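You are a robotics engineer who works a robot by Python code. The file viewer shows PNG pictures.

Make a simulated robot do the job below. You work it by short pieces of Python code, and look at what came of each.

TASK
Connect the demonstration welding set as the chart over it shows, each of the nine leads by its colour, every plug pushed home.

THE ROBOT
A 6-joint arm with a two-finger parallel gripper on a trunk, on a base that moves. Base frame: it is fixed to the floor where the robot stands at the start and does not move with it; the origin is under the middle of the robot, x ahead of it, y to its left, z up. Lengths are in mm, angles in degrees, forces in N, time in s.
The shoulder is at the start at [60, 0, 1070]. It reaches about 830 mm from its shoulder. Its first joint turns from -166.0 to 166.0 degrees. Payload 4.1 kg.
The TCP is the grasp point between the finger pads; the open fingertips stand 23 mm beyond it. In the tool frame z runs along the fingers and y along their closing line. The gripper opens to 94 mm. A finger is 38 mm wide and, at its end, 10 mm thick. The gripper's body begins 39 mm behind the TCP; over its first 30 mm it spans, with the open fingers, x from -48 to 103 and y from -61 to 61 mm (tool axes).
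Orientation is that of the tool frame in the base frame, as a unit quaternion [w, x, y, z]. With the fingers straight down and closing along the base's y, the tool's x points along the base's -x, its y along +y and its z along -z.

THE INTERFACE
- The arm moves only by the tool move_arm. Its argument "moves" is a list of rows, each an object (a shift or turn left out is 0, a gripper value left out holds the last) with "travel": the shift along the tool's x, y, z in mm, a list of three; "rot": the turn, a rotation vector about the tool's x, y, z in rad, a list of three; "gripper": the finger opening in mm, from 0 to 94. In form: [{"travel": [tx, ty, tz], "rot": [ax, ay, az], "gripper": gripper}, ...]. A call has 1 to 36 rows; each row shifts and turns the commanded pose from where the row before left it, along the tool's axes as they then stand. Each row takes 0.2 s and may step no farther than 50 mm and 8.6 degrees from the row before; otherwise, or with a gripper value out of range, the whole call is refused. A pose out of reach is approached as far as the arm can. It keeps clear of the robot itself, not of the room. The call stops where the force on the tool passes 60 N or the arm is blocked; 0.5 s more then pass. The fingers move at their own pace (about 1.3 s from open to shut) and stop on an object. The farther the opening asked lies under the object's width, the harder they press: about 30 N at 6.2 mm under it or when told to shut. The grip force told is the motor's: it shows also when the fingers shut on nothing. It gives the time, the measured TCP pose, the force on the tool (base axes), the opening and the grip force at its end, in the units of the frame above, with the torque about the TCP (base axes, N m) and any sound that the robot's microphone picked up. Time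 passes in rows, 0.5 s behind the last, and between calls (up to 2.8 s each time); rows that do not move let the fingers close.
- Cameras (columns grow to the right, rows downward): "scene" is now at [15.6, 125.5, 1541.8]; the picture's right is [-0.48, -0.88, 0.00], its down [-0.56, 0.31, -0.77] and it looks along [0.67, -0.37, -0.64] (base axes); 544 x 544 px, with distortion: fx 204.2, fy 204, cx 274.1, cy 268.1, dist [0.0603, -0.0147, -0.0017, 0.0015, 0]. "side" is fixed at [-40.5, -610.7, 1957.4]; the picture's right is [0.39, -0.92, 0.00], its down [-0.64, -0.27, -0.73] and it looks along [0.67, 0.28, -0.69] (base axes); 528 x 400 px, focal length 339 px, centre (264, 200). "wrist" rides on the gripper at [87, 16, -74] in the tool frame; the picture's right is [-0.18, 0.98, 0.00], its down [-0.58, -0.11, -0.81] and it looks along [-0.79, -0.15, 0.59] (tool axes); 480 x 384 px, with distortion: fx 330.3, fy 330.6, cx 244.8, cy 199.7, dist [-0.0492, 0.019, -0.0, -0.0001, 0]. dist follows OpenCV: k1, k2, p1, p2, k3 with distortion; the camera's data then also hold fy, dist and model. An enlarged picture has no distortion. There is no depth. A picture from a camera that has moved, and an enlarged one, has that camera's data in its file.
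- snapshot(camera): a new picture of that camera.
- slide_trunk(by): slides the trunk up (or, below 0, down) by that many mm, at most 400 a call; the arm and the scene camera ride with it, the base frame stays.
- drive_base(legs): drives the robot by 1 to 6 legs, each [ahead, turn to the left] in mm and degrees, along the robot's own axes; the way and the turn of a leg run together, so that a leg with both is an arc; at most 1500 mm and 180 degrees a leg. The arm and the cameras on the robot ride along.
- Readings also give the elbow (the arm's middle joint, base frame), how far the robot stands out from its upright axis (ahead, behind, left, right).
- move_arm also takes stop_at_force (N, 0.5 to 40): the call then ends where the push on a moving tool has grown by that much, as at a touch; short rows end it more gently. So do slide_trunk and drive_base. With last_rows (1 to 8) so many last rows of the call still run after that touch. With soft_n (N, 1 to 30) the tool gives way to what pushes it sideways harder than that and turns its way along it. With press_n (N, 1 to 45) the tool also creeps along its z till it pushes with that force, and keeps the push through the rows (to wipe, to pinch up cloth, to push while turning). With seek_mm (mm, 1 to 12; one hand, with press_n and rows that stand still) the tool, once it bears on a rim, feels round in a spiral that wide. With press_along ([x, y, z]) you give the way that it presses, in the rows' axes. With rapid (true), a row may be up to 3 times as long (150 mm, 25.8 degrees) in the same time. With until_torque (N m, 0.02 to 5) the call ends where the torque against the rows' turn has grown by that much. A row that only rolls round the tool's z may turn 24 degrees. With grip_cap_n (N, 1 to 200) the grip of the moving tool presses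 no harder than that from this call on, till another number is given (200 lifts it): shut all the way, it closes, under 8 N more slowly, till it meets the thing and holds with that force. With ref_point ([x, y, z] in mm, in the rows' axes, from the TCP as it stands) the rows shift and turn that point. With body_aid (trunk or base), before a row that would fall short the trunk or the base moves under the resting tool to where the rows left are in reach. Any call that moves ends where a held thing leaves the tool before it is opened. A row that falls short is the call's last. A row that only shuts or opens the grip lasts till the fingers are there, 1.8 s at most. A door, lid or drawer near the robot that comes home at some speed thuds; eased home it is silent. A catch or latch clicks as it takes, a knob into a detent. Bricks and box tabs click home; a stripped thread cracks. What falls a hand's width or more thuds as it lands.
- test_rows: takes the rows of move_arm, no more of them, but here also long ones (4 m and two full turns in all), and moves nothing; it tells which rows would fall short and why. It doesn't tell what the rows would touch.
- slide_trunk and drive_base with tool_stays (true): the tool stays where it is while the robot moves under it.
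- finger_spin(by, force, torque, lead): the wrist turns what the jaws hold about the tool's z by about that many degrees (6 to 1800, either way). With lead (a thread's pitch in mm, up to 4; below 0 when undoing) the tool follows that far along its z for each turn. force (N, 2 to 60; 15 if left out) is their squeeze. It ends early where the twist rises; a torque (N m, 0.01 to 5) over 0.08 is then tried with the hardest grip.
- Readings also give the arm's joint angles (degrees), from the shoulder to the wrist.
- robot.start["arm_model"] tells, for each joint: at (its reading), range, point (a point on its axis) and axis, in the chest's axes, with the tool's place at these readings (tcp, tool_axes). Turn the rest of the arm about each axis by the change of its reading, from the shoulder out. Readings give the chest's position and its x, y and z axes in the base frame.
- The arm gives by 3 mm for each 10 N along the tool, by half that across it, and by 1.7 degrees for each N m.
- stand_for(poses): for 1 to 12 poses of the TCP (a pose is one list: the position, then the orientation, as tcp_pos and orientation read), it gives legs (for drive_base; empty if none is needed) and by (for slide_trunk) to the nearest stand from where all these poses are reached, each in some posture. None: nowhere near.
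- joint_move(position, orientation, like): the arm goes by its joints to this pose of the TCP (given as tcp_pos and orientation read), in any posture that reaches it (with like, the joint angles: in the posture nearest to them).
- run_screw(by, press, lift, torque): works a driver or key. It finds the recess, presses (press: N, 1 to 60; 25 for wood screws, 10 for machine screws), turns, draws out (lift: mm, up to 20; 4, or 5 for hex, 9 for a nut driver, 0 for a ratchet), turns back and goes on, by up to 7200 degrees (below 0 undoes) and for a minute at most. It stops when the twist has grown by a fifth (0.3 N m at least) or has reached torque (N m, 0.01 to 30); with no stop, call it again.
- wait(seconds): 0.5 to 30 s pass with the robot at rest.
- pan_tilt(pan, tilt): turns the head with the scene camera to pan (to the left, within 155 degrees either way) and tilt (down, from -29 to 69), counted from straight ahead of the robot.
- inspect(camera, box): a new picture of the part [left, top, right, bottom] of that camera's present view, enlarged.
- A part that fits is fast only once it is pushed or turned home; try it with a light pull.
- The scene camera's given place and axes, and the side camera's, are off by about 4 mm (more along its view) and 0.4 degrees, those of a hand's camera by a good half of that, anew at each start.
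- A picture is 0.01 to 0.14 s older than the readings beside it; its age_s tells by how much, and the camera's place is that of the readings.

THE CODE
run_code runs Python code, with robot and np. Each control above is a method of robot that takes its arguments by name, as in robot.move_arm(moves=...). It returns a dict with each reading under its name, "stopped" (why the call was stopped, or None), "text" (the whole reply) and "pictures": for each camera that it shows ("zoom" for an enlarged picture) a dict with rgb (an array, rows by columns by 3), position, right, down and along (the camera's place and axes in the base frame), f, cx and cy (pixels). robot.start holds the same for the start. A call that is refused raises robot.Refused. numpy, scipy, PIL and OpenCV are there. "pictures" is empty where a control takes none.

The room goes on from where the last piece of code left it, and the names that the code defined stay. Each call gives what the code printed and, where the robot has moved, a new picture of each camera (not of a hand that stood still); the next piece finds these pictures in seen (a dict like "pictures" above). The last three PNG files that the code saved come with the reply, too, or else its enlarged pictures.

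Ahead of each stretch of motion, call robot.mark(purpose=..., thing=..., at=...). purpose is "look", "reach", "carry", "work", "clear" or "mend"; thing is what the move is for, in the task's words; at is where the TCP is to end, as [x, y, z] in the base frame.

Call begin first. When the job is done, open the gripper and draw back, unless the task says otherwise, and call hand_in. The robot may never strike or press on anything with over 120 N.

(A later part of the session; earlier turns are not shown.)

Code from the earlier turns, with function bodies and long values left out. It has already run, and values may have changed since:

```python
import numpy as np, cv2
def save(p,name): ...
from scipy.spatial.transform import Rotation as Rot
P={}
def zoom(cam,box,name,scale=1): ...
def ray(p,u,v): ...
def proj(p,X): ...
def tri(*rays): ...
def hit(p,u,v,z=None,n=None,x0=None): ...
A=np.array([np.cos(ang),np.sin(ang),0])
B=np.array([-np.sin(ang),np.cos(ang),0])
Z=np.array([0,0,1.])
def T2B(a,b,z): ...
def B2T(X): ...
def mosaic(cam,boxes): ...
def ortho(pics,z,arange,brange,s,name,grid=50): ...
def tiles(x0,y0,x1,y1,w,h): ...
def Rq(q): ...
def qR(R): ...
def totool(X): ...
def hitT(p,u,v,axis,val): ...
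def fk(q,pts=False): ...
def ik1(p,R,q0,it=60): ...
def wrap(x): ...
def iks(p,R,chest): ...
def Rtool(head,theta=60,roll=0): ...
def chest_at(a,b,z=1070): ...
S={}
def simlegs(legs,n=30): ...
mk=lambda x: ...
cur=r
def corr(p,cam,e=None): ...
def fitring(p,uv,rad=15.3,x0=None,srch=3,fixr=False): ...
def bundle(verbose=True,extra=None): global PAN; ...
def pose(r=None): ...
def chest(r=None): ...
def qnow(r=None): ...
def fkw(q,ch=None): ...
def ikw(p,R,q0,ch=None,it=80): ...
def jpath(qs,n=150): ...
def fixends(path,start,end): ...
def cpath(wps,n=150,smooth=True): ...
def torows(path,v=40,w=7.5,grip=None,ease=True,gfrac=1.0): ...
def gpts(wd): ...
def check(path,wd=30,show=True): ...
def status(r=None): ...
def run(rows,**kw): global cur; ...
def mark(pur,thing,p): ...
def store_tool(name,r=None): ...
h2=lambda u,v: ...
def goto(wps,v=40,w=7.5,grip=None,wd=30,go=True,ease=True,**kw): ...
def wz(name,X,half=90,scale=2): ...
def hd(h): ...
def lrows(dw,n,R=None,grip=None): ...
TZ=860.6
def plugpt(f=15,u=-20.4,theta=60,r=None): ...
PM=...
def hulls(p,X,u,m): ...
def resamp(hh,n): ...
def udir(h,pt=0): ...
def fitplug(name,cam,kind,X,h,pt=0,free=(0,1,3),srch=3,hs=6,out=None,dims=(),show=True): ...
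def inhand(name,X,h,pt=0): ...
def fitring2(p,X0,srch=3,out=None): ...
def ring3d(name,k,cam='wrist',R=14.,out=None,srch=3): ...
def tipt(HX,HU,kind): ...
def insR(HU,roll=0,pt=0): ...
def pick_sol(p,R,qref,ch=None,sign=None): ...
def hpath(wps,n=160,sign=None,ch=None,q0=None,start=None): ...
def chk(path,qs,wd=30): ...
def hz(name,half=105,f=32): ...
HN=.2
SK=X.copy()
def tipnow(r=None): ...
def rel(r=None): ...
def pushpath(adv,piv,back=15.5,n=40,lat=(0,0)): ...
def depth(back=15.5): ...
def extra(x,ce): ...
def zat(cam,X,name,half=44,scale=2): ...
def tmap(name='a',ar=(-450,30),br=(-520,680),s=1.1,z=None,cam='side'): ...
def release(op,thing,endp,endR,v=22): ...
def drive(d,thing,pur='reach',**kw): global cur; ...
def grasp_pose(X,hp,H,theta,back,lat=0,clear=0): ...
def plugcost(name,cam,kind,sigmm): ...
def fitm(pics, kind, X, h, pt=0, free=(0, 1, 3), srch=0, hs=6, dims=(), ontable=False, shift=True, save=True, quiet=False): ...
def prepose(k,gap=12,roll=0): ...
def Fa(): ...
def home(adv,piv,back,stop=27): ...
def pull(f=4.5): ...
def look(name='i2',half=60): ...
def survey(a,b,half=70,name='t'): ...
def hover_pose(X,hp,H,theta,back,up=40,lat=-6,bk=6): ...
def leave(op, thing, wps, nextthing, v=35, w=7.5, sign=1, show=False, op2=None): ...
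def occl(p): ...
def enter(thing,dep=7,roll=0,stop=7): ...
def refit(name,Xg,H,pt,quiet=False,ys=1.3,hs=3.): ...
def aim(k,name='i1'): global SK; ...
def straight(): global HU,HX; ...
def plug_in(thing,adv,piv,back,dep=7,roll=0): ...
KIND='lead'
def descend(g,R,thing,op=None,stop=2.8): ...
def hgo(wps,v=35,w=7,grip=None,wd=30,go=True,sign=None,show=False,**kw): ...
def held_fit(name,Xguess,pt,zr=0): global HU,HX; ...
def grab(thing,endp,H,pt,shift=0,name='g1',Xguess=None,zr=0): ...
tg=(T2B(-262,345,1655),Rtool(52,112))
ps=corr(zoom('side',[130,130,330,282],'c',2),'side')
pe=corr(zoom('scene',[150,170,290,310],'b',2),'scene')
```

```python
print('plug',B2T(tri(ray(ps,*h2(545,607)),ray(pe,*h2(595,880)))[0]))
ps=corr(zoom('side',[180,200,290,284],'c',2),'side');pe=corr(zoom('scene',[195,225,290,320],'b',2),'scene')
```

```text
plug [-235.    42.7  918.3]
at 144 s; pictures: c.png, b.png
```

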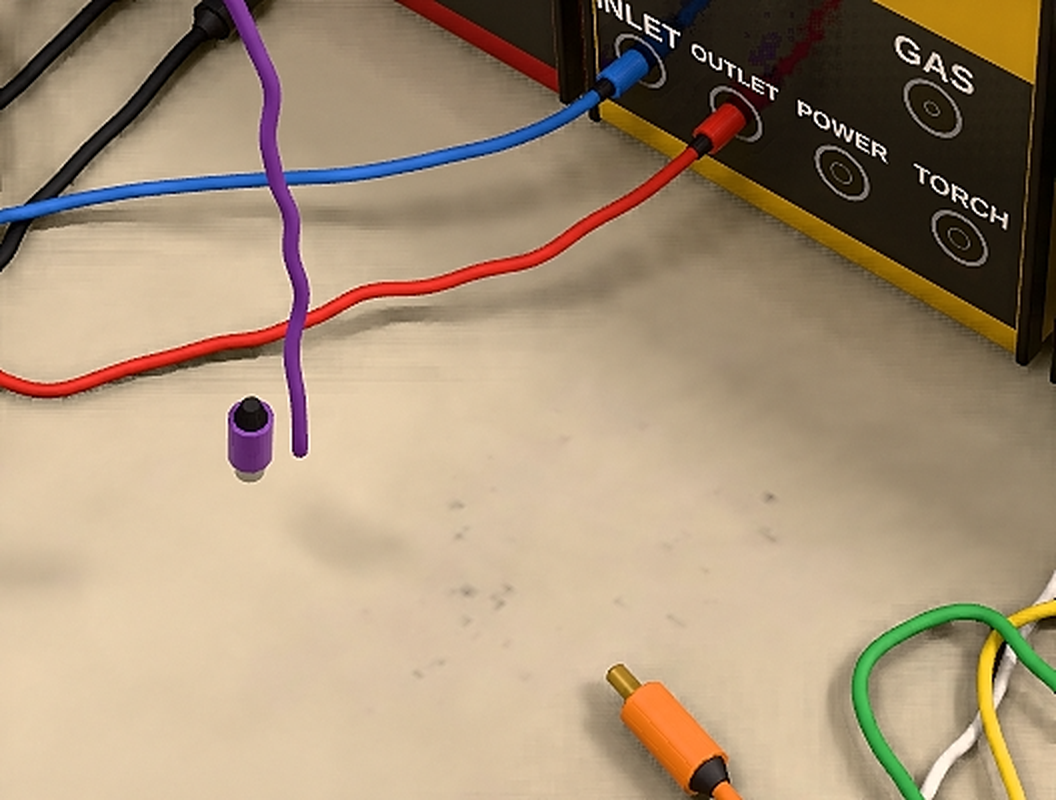

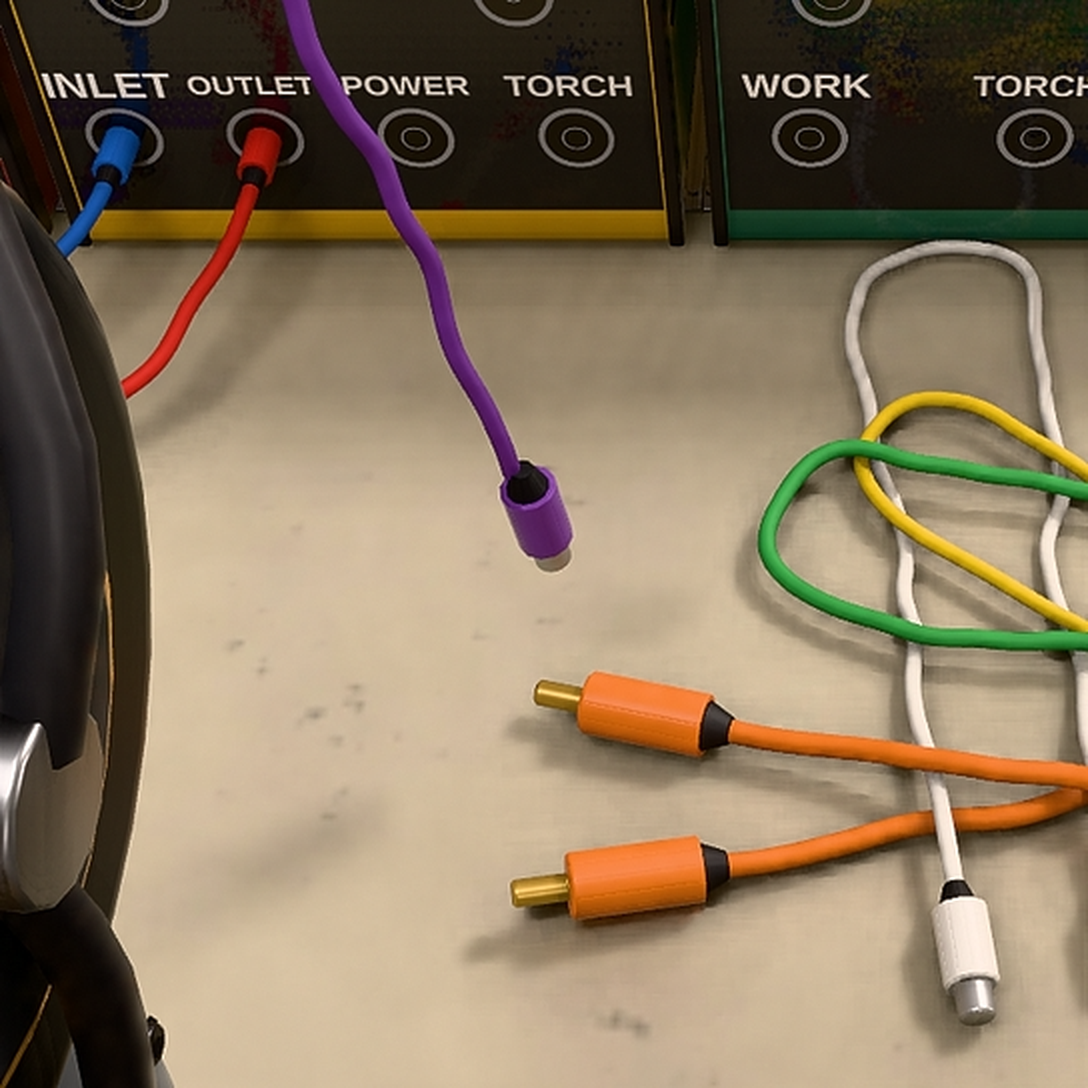

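```python
straight();pre=prepose('PS.FEEDER');print(iks(*pre,chest()))
mark('carry','purple lead, first plug to POWER SOURCE: FEEDER',pre[0])
hgo([(T2B(-205,45,1580),Rtool(45,105)),(T2B(-235,95,1420),None),(T2B(-235,200,1230),Rtool(10,75))],v=24,w=5,wd=18,sign=1,show=True)
ps=corr(zoom('side',[130,150,330,302],'c',2),'side');pe=corr(zoom('scene',[160,210,290,340],'b',2),'scene')
```

```text
[array([ 51. ,  48.9,  72.9, -79.7,  33.1, -79.1]), array([ 51. ,  48.9,  72.9, 100.3, -33.1, 100.9])]
panel gap f/b, table gap f/b [1.0e+09 1.0e+09 3.5e+02 3.4e+02] limit margin 24.3 j1 max 99 end q [ 51.   -7.7 122.5  76.  -29.2 114.2]
[[-260.8   63.2 1653.6  111.9   97.7   -3.5   62.6   95.5   53.4  112.9]
 [-221.8   49.5 1617.1  108.5   98.7   -1.4   65.8   94.4   52.5  107. ]
 [-205.    45.  1577.6  104.8   98.5   -3.    73.1   93.    50.7  104.2]
 [-210.4   51.9 1533.8  100.6   96.8   -8.2   84.1   91.4   47.4  104.2]
 [-221.4   67.4 1487.2   96.2   93.2  -13.5   94.9   89.7   42.   104.3]
 [-231.9   86.5 1440.5   91.7   88.2  -17.8  104.2   87.8   34.5  104.7]
 [-237.3  105.1 1396.2   87.2   82.1  -20.1  111.2   85.8   25.1  105.5]
 [-239.9  125.7 1352.9   82.6   75.   -20.5  116.6   83.6   13.8  106.7]
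 [-240.3  148.8 1310.3   78.5   67.   -18.9  120.3   81.2    0.8  108.5]
 [-238.6  174.2 1268.5   75.5   58.6  -14.6  122.4   78.6  -14.   111.1]]
t 149.8 stop: None | tcp [-235.6  200.1 1228.7] head 10.0 theta 74.9 roll -0.1 | F(a,b,z) [ 0.5 -0.6 -1.5] w 16.5 gf 30.3 q [ 50.9  -7.6 122.5  76.  -29.2 114.2] chest z 1069.0
   >> joints allow a turn about the tool's z of: [60.0, -280.0]
at 150 s; pictures: scene, wrist, side, c.png, b.png
```

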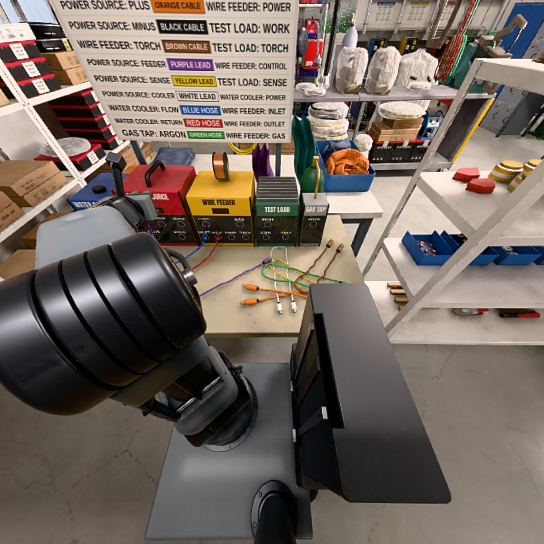

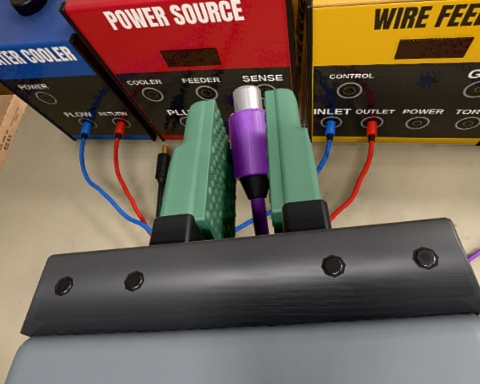

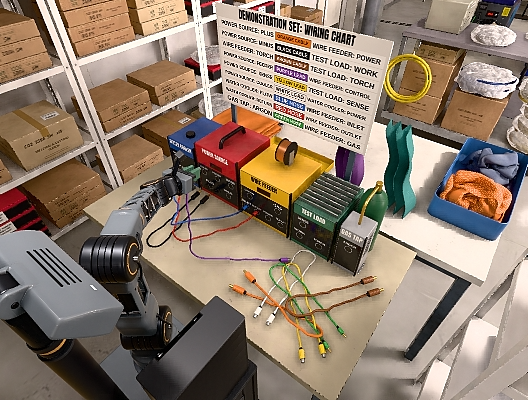

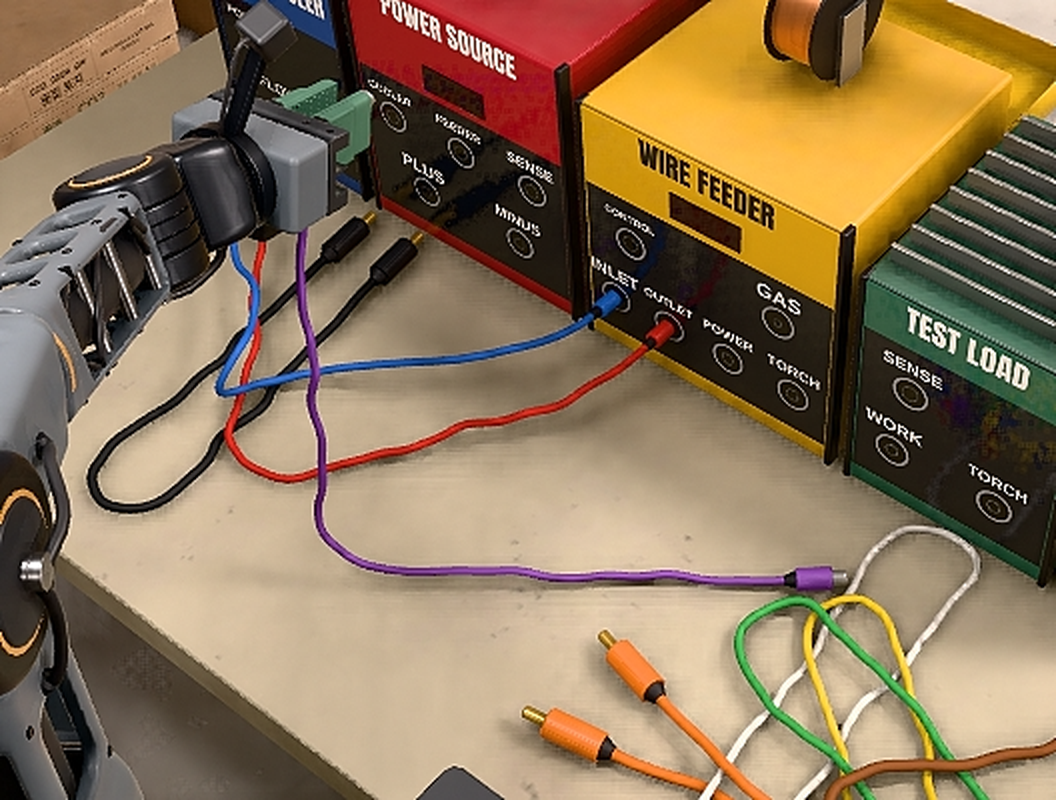

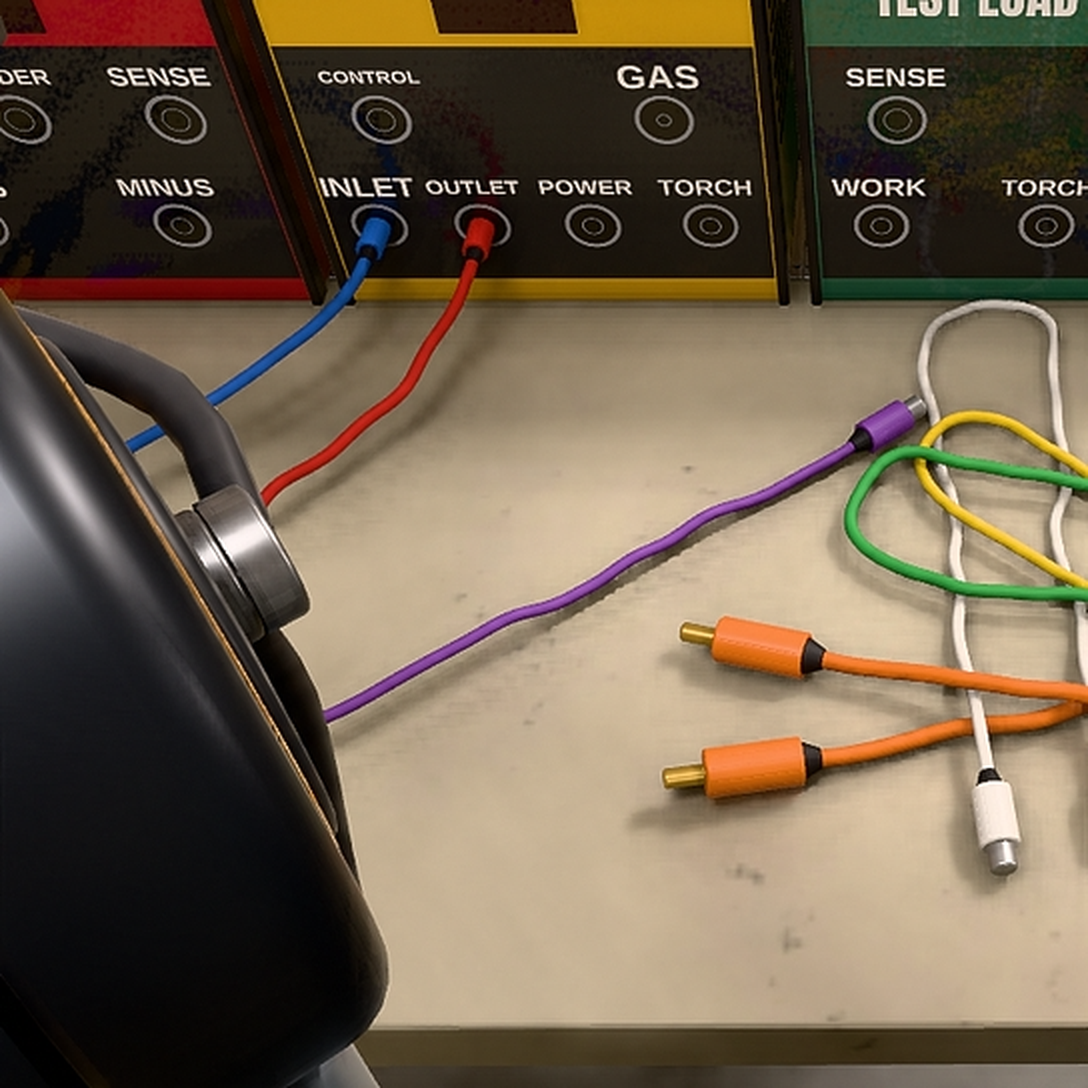

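```python
hgo([(T2B(-185,350,1130),None),(pre[0]-hd(HN)*45+Z*22+B*25,None),pre],v=26,w=5,wd=18,sign=1)
hx,hu=aim('PS.FEEDER');_=tmap()
```

```text
panel gap f/b, table gap f/b [ 22.8  50.3 118.8 133.5] limit margin 24.5 j1 max 51 end q [ 50.9  48.9  72.8 100.6 -33.2 100.7]
t 153.9 stop: None | tcp [ -59.5  329.1 1009.4] head 0.3 theta 58.3 roll 0.1 | F(a,b,z) [-0.1  0.2  0.1] w 16.5 gf 30.4 q [ 51.   49.   72.6 100.7 -33.1 100.5] chest z 1069.0
   >> joints allow a turn about the tool's z of: [70.0, -270.0]
i1 PS.FEEDER on plane [ -7.7 330.1 989.5] r 13.74 hw 1.27 score 63 by size [ -7.7 330.1 989.4]
i1 [-0.3, -1.05, 35.32] [0.525, 0.017, 0.851] corner ahead of barrel -0.3 score 3.26
tip moved in hand [ 0.3 -1.2  0.5] tip rel [-11.6  -1.1   1.4]
at 154 s; pictures: scene, wrist, side, i1.png, a.png
```

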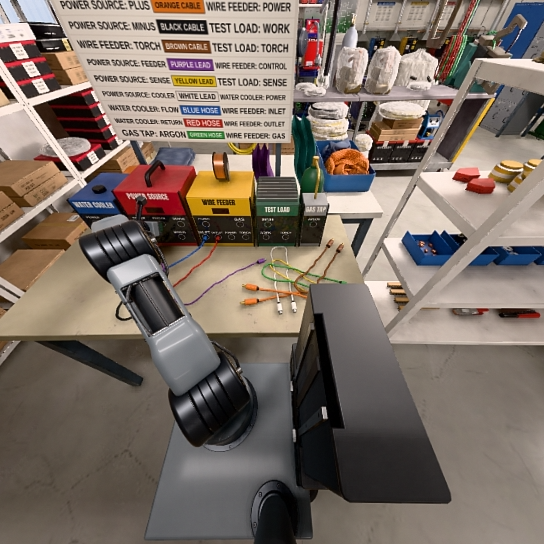

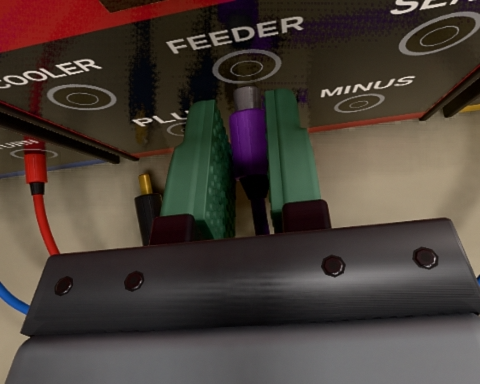

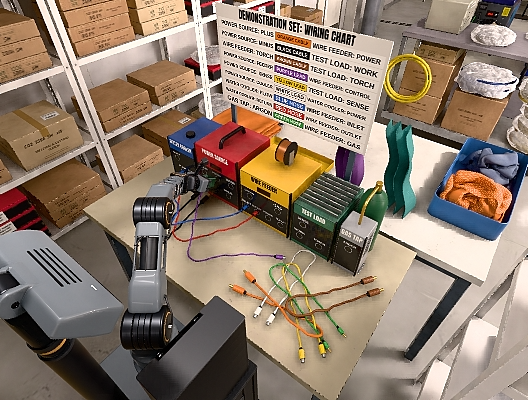

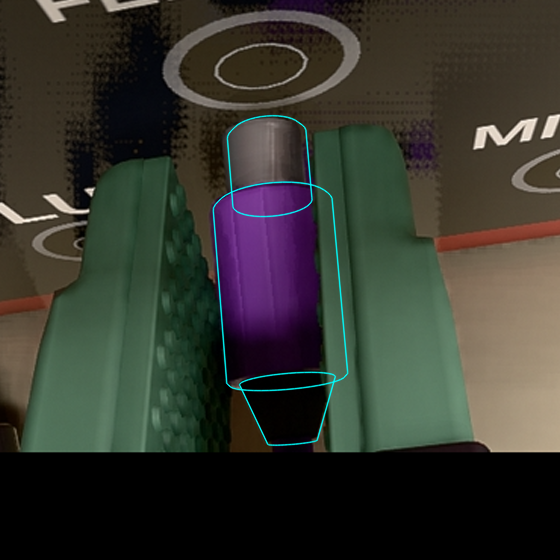

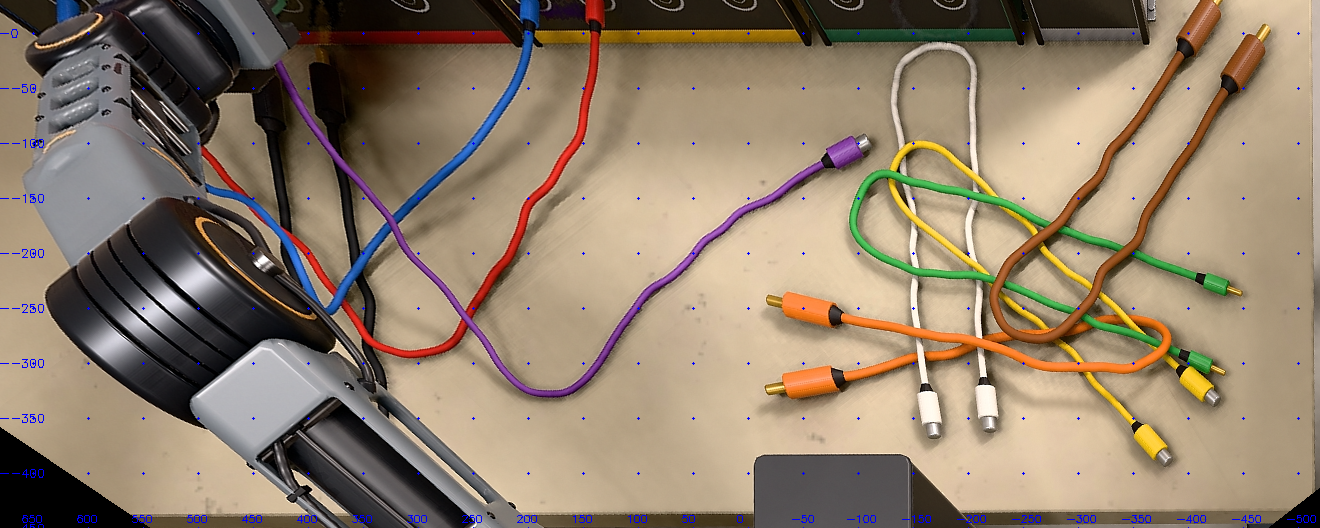

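```python
HX,HU=hx,hu
plug_in('purple lead, first plug into POWER SOURCE: FEEDER',16.5,7,21,dep=5)
survey(-110,-85,60)
Xb,hb,pb_=fitm([('t1','side'),('t2','scene')],'lead',T2B(-100,-101,TZ+9),-60,0,free=(0,1,3,4),srch=4.5,hs=6,ontable=True)
```

```text
t 155.6 stop: None | tcp [ -43.9  329.6 1007.6] head 0.7 theta 58.1 roll -0.0 | F(a,b,z) [-3.8 -3.   0.3] w 16.5 gf 29.9 q [ 52.1  51.1  68.9 103.1 -32.1  96.6] chest z 1069.0
   >> joints allow a turn about the tool's z of: [70.0, -270.0]
tip rel [ 4.6  0.8 -0.5]
t 157.4 stop: None | tcp [ -38.1  328.1 1006.9] head 0.8 theta 64.6 roll -0.2 | F(a,b,z) [-20.7  -6.   -0.6] w 16.5 gf 29.9 q [ 52.   52.8  69.4  88.4 -33.6 110. ] chest z 1069.6
   >> joints allow a turn about the tool's z of: [60.0, -280.0]
   >> heard: snap
depth [12.4 -0.5 -0. ] [0.01, 0.45, -0.14]
t 158.5 stop: None | tcp [ -38.5  328.  1006.4] head 0.7 theta 65.6 roll -0.1 | F(a,b,z) [ 3.8 -1.6 -0.8] w 16.6 gf 30.7 q [ 51.7  52.3  70.8  85.3 -34.1 113.3] chest z 1070.8
   >> mean force: [2.66, -1.63, -0.23]
   >> joints allow a turn about the tool's z of: [60.0, -280.0]
t1 barrel front [-103.1 -100.4  869.5] head -60.8 pitch -1.2 score 11.16 {} [ 1.5 -0.7]
at 159 s; pictures: scene, wrist, side, i2.png, survey_t.png, fit_t1.png
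```

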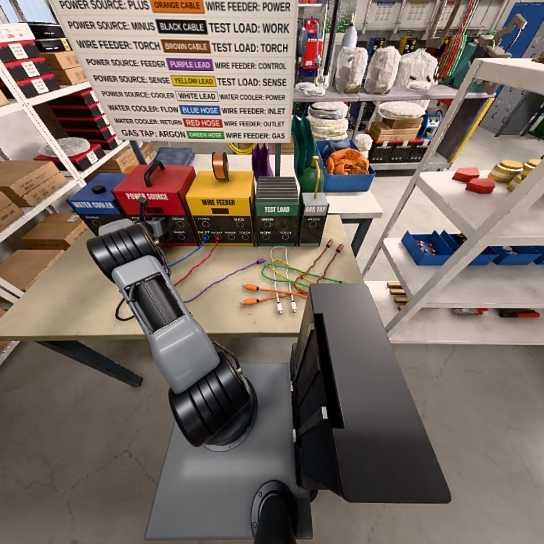

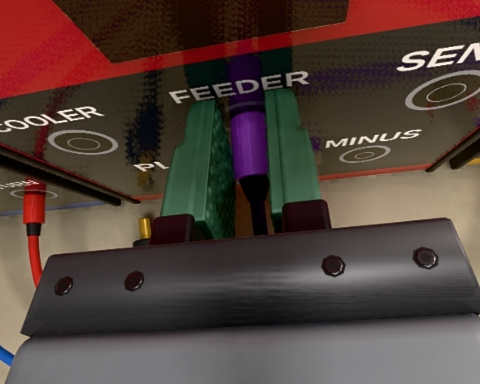

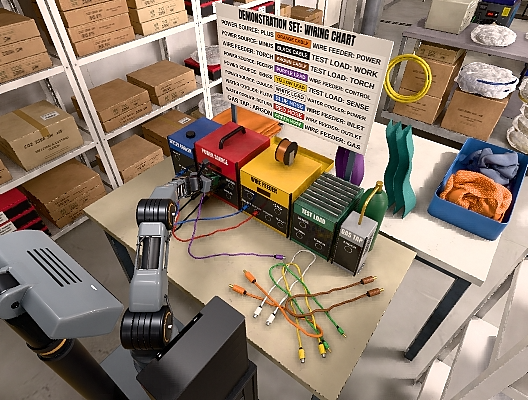

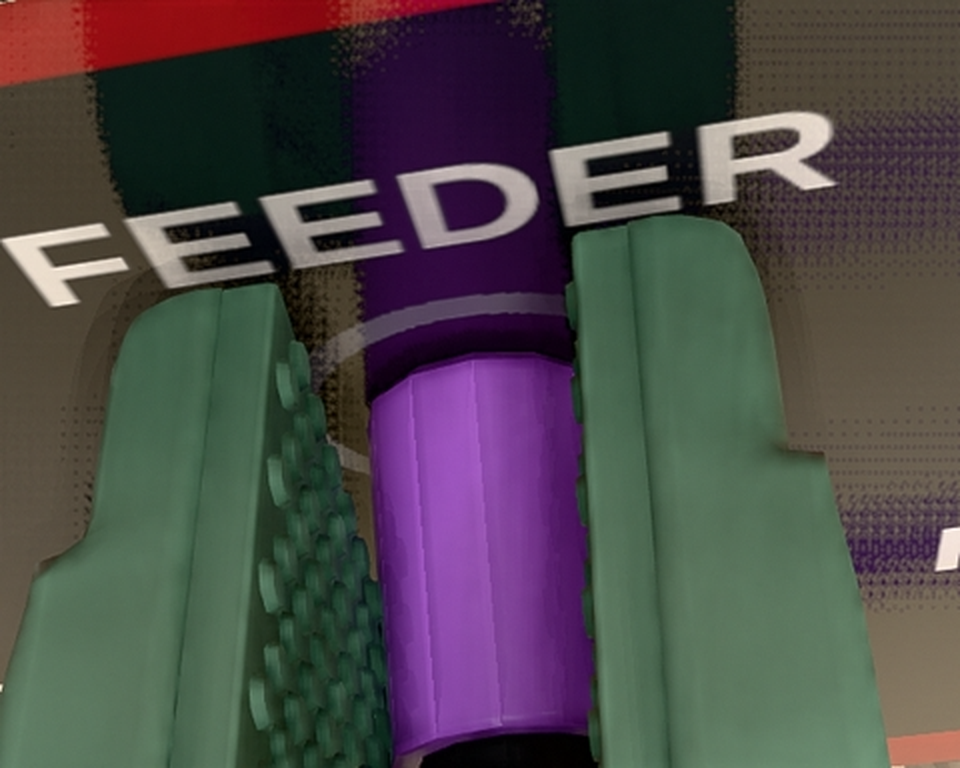

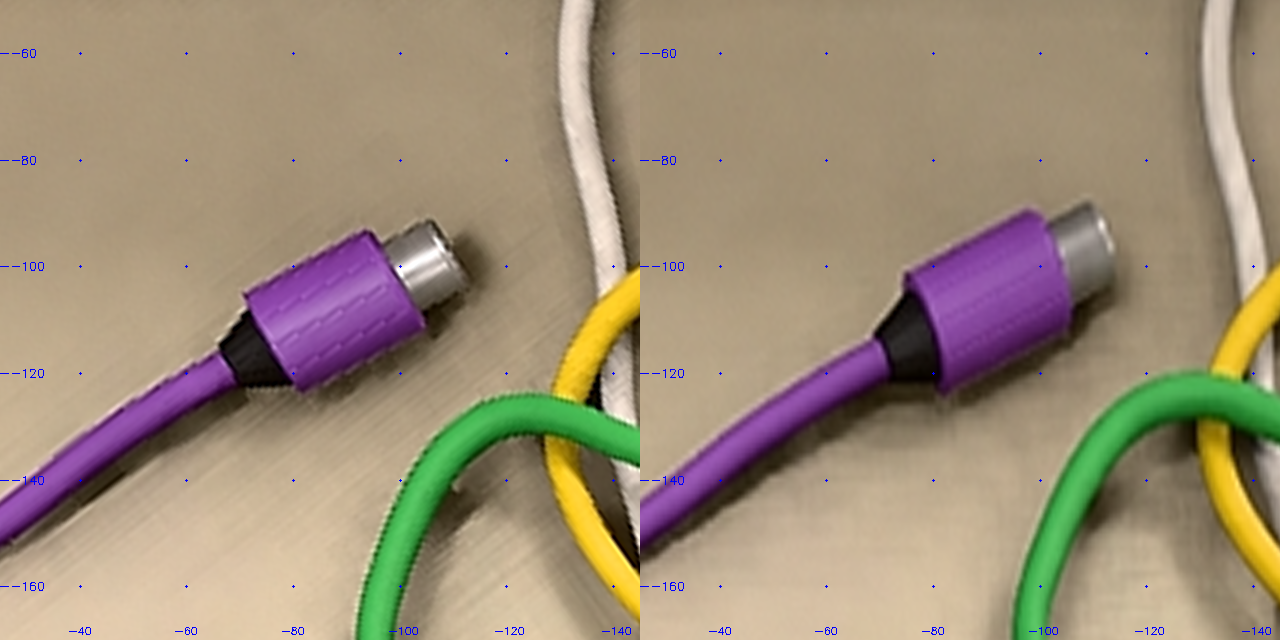

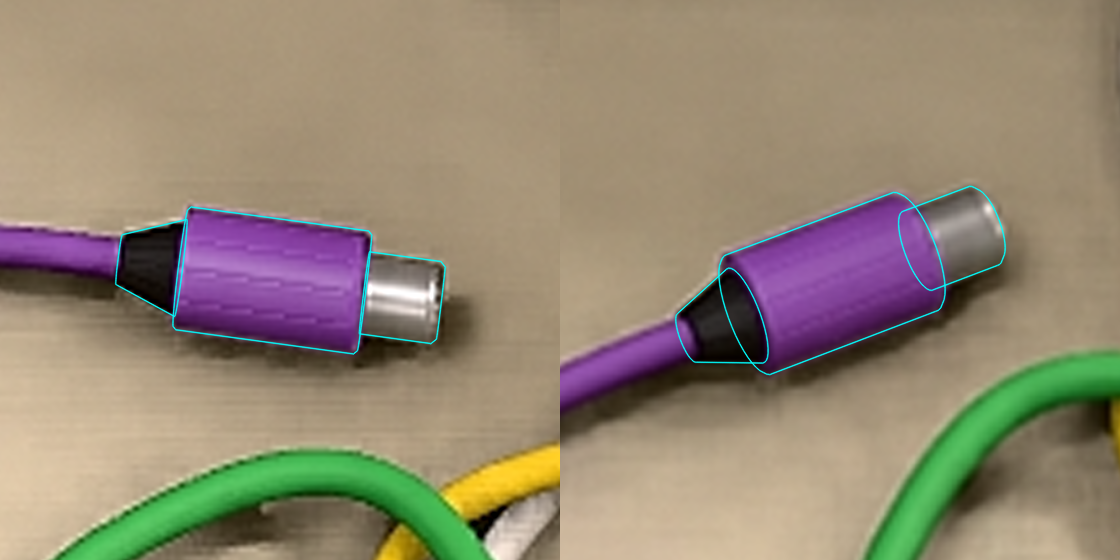

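```python
hv=hover_pose(Xb,hb,hb,58,21,lat=-5);print(iks(*hv,chest()))
leave(28,'purple lead, first plug',[(T2B(-85,280,1075),None),(T2B(-110,60,1040),None),hv],'purple lead, second plug',show=True)
wz('k1',Xb-hd(hb)*12,100);X,h_,pt_=fitm([('k1','wrist')],'lead',Xb,hb,0,srch=3,hs=3,ontable=True)
```

```text
[array([ 78.9,  41.8, 103.6, -83.9,  54.3, -41.6]), array([ 78.9,  41.8, 103.6,  96.1, -54.3, 138.4])]
panel gap f/b, table gap f/b [ 1.8 42.8 39.4 54.5] limit margin 33.6 j1 max 79 end q [ 78.9  41.8 103.7  96.1 -54.3 138.4]
[[ -38.5  328.  1006.4   65.6   51.7   52.1   71.    85.2  -34.2  113.5]
 [ -66.6  320.2 1046.4   65.6   50.3   43.7   79.1   87.   -35.9  112.9]
 [ -84.7  280.9 1075.    65.2   51.6   35.6   87.6   88.4  -37.6  113.3]
 [ -95.4  237.7 1072.9   63.5   53.8   31.5   93.9   89.9  -39.5  114.1]
 [-101.3  186.6 1066.8   61.9   57.1   28.6   99.1   91.2  -41.3  115.5]
 [-104.8  133.  1057.7   60.7   61.2   27.   102.8   92.5  -43.3  117.6]
 [-107.9   82.3 1046.2   59.8   65.3   26.7  105.3   93.6  -45.3  120.2]
 [-112.5   38.8 1031.4   59.1   69.    27.4  106.8   94.5  -47.5  123.6]
 [-117.1   -1.2 1004.4   58.3   72.5   30.5  107.1   95.3  -49.7  127.8]
 [-121.5  -38.5  967.6   57.9   75.9   35.6  106.    95.8  -52.   132.9]]
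t 159.7 stop: None | tcp [ -39.8  329.7 1005.9] head 0.8 theta 65.6 roll -0.2 | F(a,b,z) [ 1.  -0.3 -0.5] w 27.7 gf 0.0 q [ 51.6  52.3  70.7  85.4 -34.1 113.2] chest z 1070.8
   >> mean force: [0.29, -0.52, 0.11]
   >> joints allow a turn about the tool's z of: [60.0, -280.0]
t 163.6 stop: None | tcp [-123.8  -70.4  928. ] head -60.5 theta 57.9 roll -0.1 | F(a,b,z) [0.4 0.9 0.3] w 27.7 gf 0.0 q [ 79.   42.  103.2  96.1 -54.  137.9] chest z 1070.8
   >> joints allow a turn about the tool's z of: [30.0, -310.0]
k1 barrel front [-102.  -103.3  869.5] head -61.7 pitch 0.0 score 4.02 {} []
at 164 s; pictures: scene, wrist, side, fit_k1.png
```

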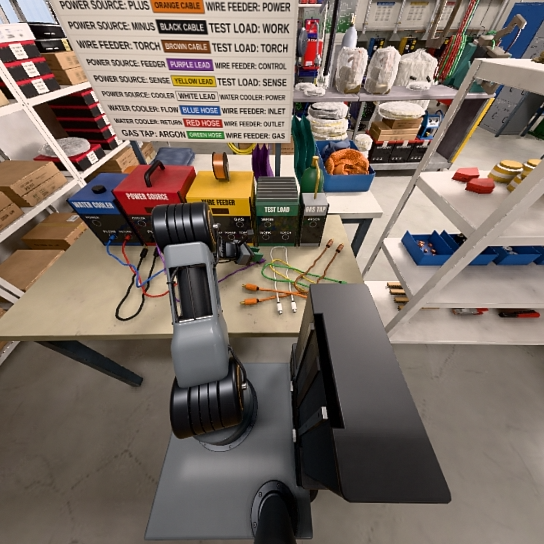

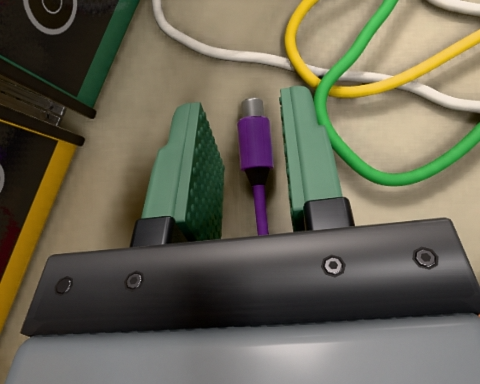

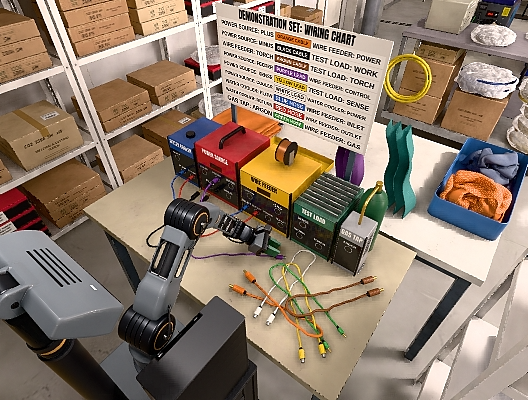

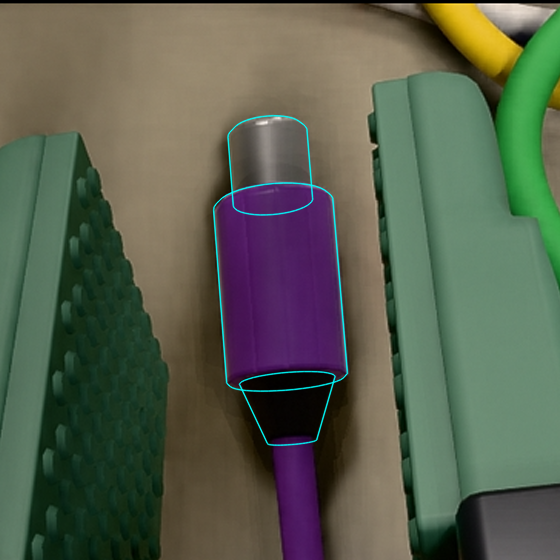

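```python
def soften(hx,hu,k=.4):
    global HX,HU
    tp=tipt(hx,hu,KIND);HU=hu*[1,k,1];HU/=np.linalg.norm(HU);HX=tp-HU*PM[KIND]['pl']
g,Rg=grasp_pose(X,h_,h_,58,21)
if descend(g,Rg,'purple lead, second plug'):
    grab('purple lead, second plug to WIRE FEEDER: CONTROL',T2B(-60,145,1010),h_,0,Xguess=X)
    assert 15<cur['width']<18.5
    straight();pre=prepose('WF.CONTROL');print(iks(*pre,chest()));p,R=pose()
    hgo([(p+Z*40,Rtool(h_+2,58)),(T2B(-110,30,1030),None),(pre[0]-hd(HN)*35+Z*14-B*12,None),pre],v=26,w=6,wd=18,sign=1)
    hx,hu=aim('WF.CONTROL');_=tmap()
```

```text
t 166.6 stop: stopped in row 13: the force on the tool changed by as much as was asked; the commanded pose now lies on the row's line, as far along as the tool got | tcp [-117.3  -75.7  888.7] head -61.6 theta 57.9 roll -0.1 | F(a,b,z) [ 0.3 -0.  -0.1] w 27.7 gf 0.0 q [ 79.7  48.5  99.8  94.2 -54.  141.5] chest z 1070.8
   >> joints allow a turn about the tool's z of: [30.0, -310.0]
   >> stopped in row 13: the force on the tool changed by as much as was asked; the commanded pose now lies on the row's line, as far along as the tool got
above aim by 0.4
t 167.6 stop: None | tcp [-118.1  -74.1  888.8] head -61.6 theta 57.9 roll -0.1 | F(a,b,z) [ 0.4 -0.6  1.3] w 16.2 gf 30.4 q [ 79.6  48.4 100.   94.2 -54.  141.7] chest z 1070.8
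   >> mean force: [0.83, 0.43, 0.46]
   >> joints allow a turn about the tool's z of: [30.0, -310.0]
g1 [0.94, -0.59, 37.04] [0.531, -0.021, 0.847] corner ahead of barrel -2.3 score 3.59
[array([  68.5,   33.3,  101.2, -119.1,   20.9,  -47.4]), array([ 68.5,  33.3, 101.2,  60.9, -20.9, 132.6])]
panel gap f/b, table gap f/b [25.4 52.1 -0.2 15.1] limit margin 30.2 j1 max 80 end q [ 68.5  33.3 101.2  60.9 -20.9 132.6]
t 171.2 stop: None | tcp [ -62.4  143.4 1008.2] head 0.0 theta 58.2 roll 0.1 | F(a,b,z) [-0.2  0.1 -1.1] w 16.1 gf 29.2 q [ 68.6  33.2 101.2  60.8 -21.  132.8] chest z 1070.8
   >> joints allow a turn about the tool's z of: [40.0, -300.0]
i1 WF.CONTROL on plane [ -7.  143.4 992.6] r 13.37 hw 1.16 score 71 by size [ -5.  143.9 988.9]
i1 [1.75, 0.59, 38.34] [0.531, 0.004, 0.847] corner ahead of barrel -3.8 score 3.93
tip moved in hand [0.8 0.3 1.3] tip rel [-14.4  -0.7   0.6]
at 171 s; pictures: scene, wrist, side, g1.png, i1.png, a.png
```

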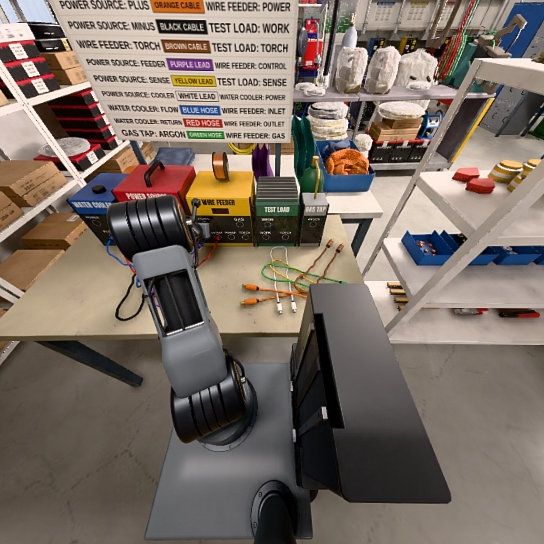

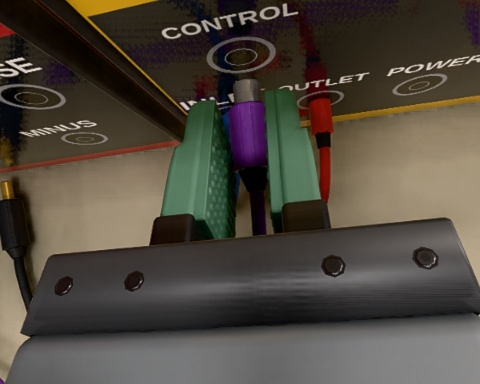

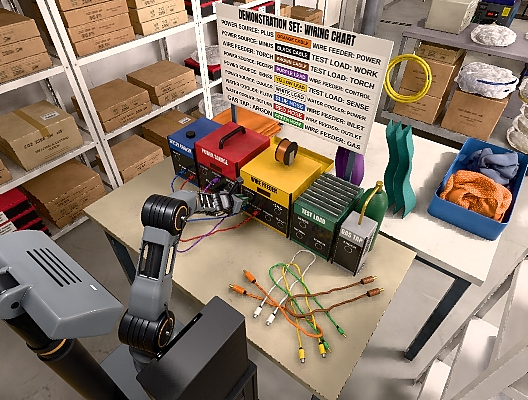

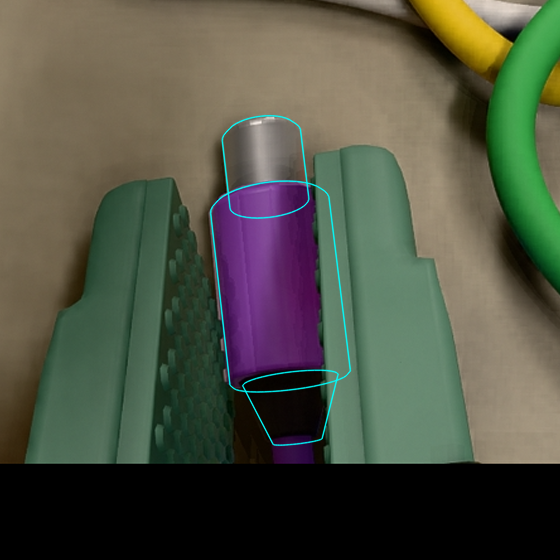

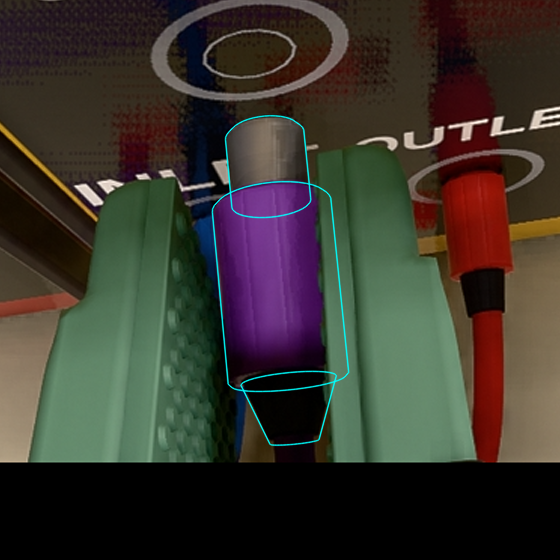

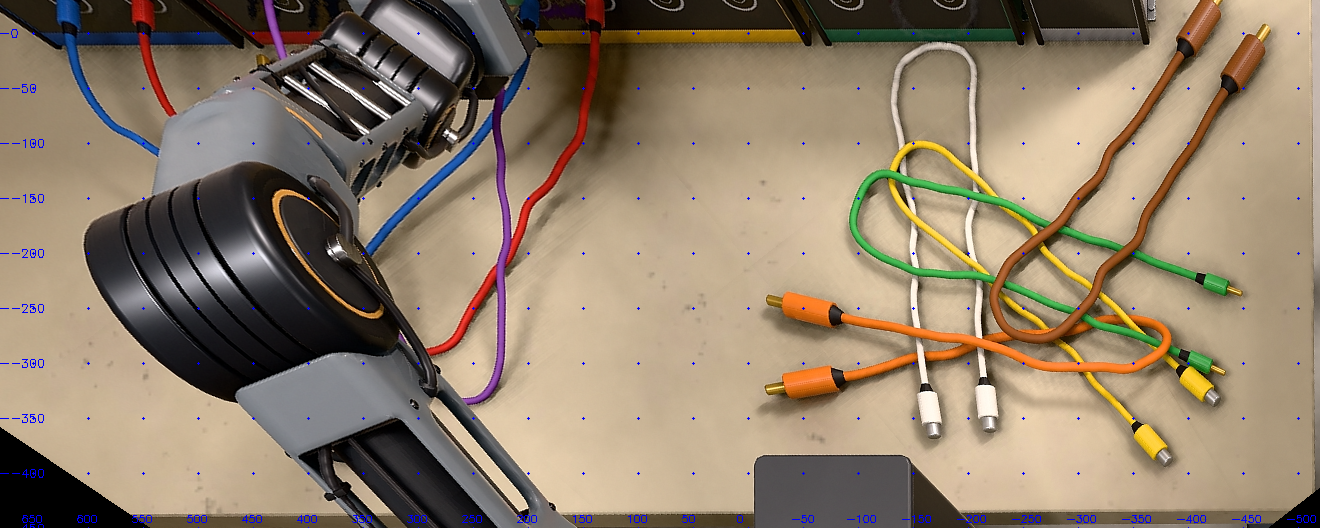

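```python
def camR(p):
    Rc=np.stack([p['right'],p['down'],p['along']],1);U,_,Vt=np.linalg.svd(Rc);return U@Vt
rel_=[(P[n]['tR'].T@(P[n]['position']-P[n]['tp']),P[n]['tR'].T@camR(P[n])) for n in P if 'tp' in P[n]]
print(np.round([r_[0] for r_ in rel_],2).tolist())
CT=np.median([r_[0] for r_ in rel_],0);CR=Rot.from_matrix(np.array([r_[1] for r_ in rel_])).mean().as_matrix();print(CT)
def store_tool(name,r=None):
    global cur
    p=P[name];tR=camR(p)@CR.T;p['tR']=tR;p['tp']=p['position']-tR@CT;p['wd']=cur['width']
    cur=dict(cur);cur['tcp_pos']=list(p['tp']);cur['orientation']=qR(tR)
def aim(k,name='i1'):
    global SK
    p,R=pose();wz(name,p+R@(HX+HU*6),105 if KIND=='hose' else 125);p,R=pose();C,X,uv,an=ring3d(name,k,R=13.75,srch=5)
    o=corr(P[name],'wrist')['position'];Xz=o+(X-o)*(S[k][2]-o[2])/(X[2]-o[2]);SK=.55*X+.45*Xz
    u=R@HU;y=R[:,1];H=np.degrees(np.arctan2(y@A,-y@B));pt=np.degrees(np.arcsin(u[2]))
    hx,hu=refit(name,p+R@(HX*[1,0,1]),H,pt)
    dt=tipt(hx,hu,KIND)-tipt(HX,HU,KIND);print('tip moved in hand',dt,'tip rel',rel());return hx,hu
sv=cur;store_tool('g1');cur=sv;held_fit('g1',X,0);straight()
hx,hu=aim('WF.CONTROL')
assert np.linalg.norm(tipt(hx,hu,KIND)-tipt(HX,HU,KIND))<1.6
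soften(hx,hu)
plug_in('purple lead, second plug into WIRE FEEDER: CONTROL',16.5,3,22,dep=5)
```

```text
[[85.42, 15.92, -74.12], [85.42, 15.92, -74.12], [85.42, 15.92, -74.12], [85.42, 15.92, -74.12], [85.42, 15.92, -74.12], [87.26, 16.56, -73.12], [87.26, 16.56, -73.12], [87.19, 15.02, -72.71], [87.19, 15.02, -72.71], [85.76, 16.05, -73.26], [85.86, 15.5, -74.05], [87.58, 17.77, -73.67], [86.77, 16.39, -72.46], [85.64, 14.93, -74.22], [85.77, 16.68, -73.67], [87.53, 15.5, -73.11], [87.7, 14.95, -72.61], [85.54, 17.49, -74.47], [85.8, 16.72, -74.9], [85.36, 15.72, -73.35], [86.1, 16.53, -74.95]]
[ 85.8  15.9 -73.7]
g1 [1.06, -0.19, 37.24] [0.531, -0.002, 0.847] corner ahead of barrel -2.5 score 3.79
i1 WF.CONTROL on plane [ -7.  143.4 992.6] r 13.37 hw 1.17 score 72 by size [ -5.  143.9 988.9]
i1 [1.03, -0.04, 37.18] [0.531, -0.003, 0.847] corner ahead of barrel -2.5 score 3.98
tip moved in hand [-0.  -0.4 -0.1] tip rel [-12.8  -1.4   0.7]
t 172.9 stop: None | tcp [ -46.8  143.7 1007.3] head 0.4 theta 57.8 roll 0.1 | F(a,b,z) [-4.8 -0.3  0.6] w 16.1 gf 30.0 q [ 69.4  35.5  97.1  64.3 -19.1 128.4] chest z 1069.5
   >> joints allow a turn about the tool's z of: [40.0, -300.0]
tip rel [ 1.2  0.2 -0.6]
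t 174.8 stop: None | tcp [ -39.2  144.4 1008.2] head 0.5 theta 60.0 roll -0.2 | F(a,b,z) [-24.6  -4.4   0.7] w 16.2 gf 30.1 q [ 69.6  37.1  95.8  58.5 -20.6 133.5] chest z 1069.9
   >> joints allow a turn about the tool's z of: [40.0, -300.0]
   >> heard: snap
depth [9.6 0.7 0.8] [-0.02, 0.49, -0.06]
t 175.9 stop: None | tcp [ -40.4  144.1 1005.9] head 0.6 theta 61.2 roll -0.1 | F(a,b,z) [4.7 1.4 0.1] w 16.1 gf 30.2 q [ 69.4  36.6  97.3  53.8 -22.1 138.3] chest z 1070.2
   >> mean force: [5.62, -0.58, -0.9]
   >> joints allow a turn about the tool's z of: [30.0, -310.0]
at 176 s; pictures: scene, wrist, side, g1.png, i1.png, i2.png
```

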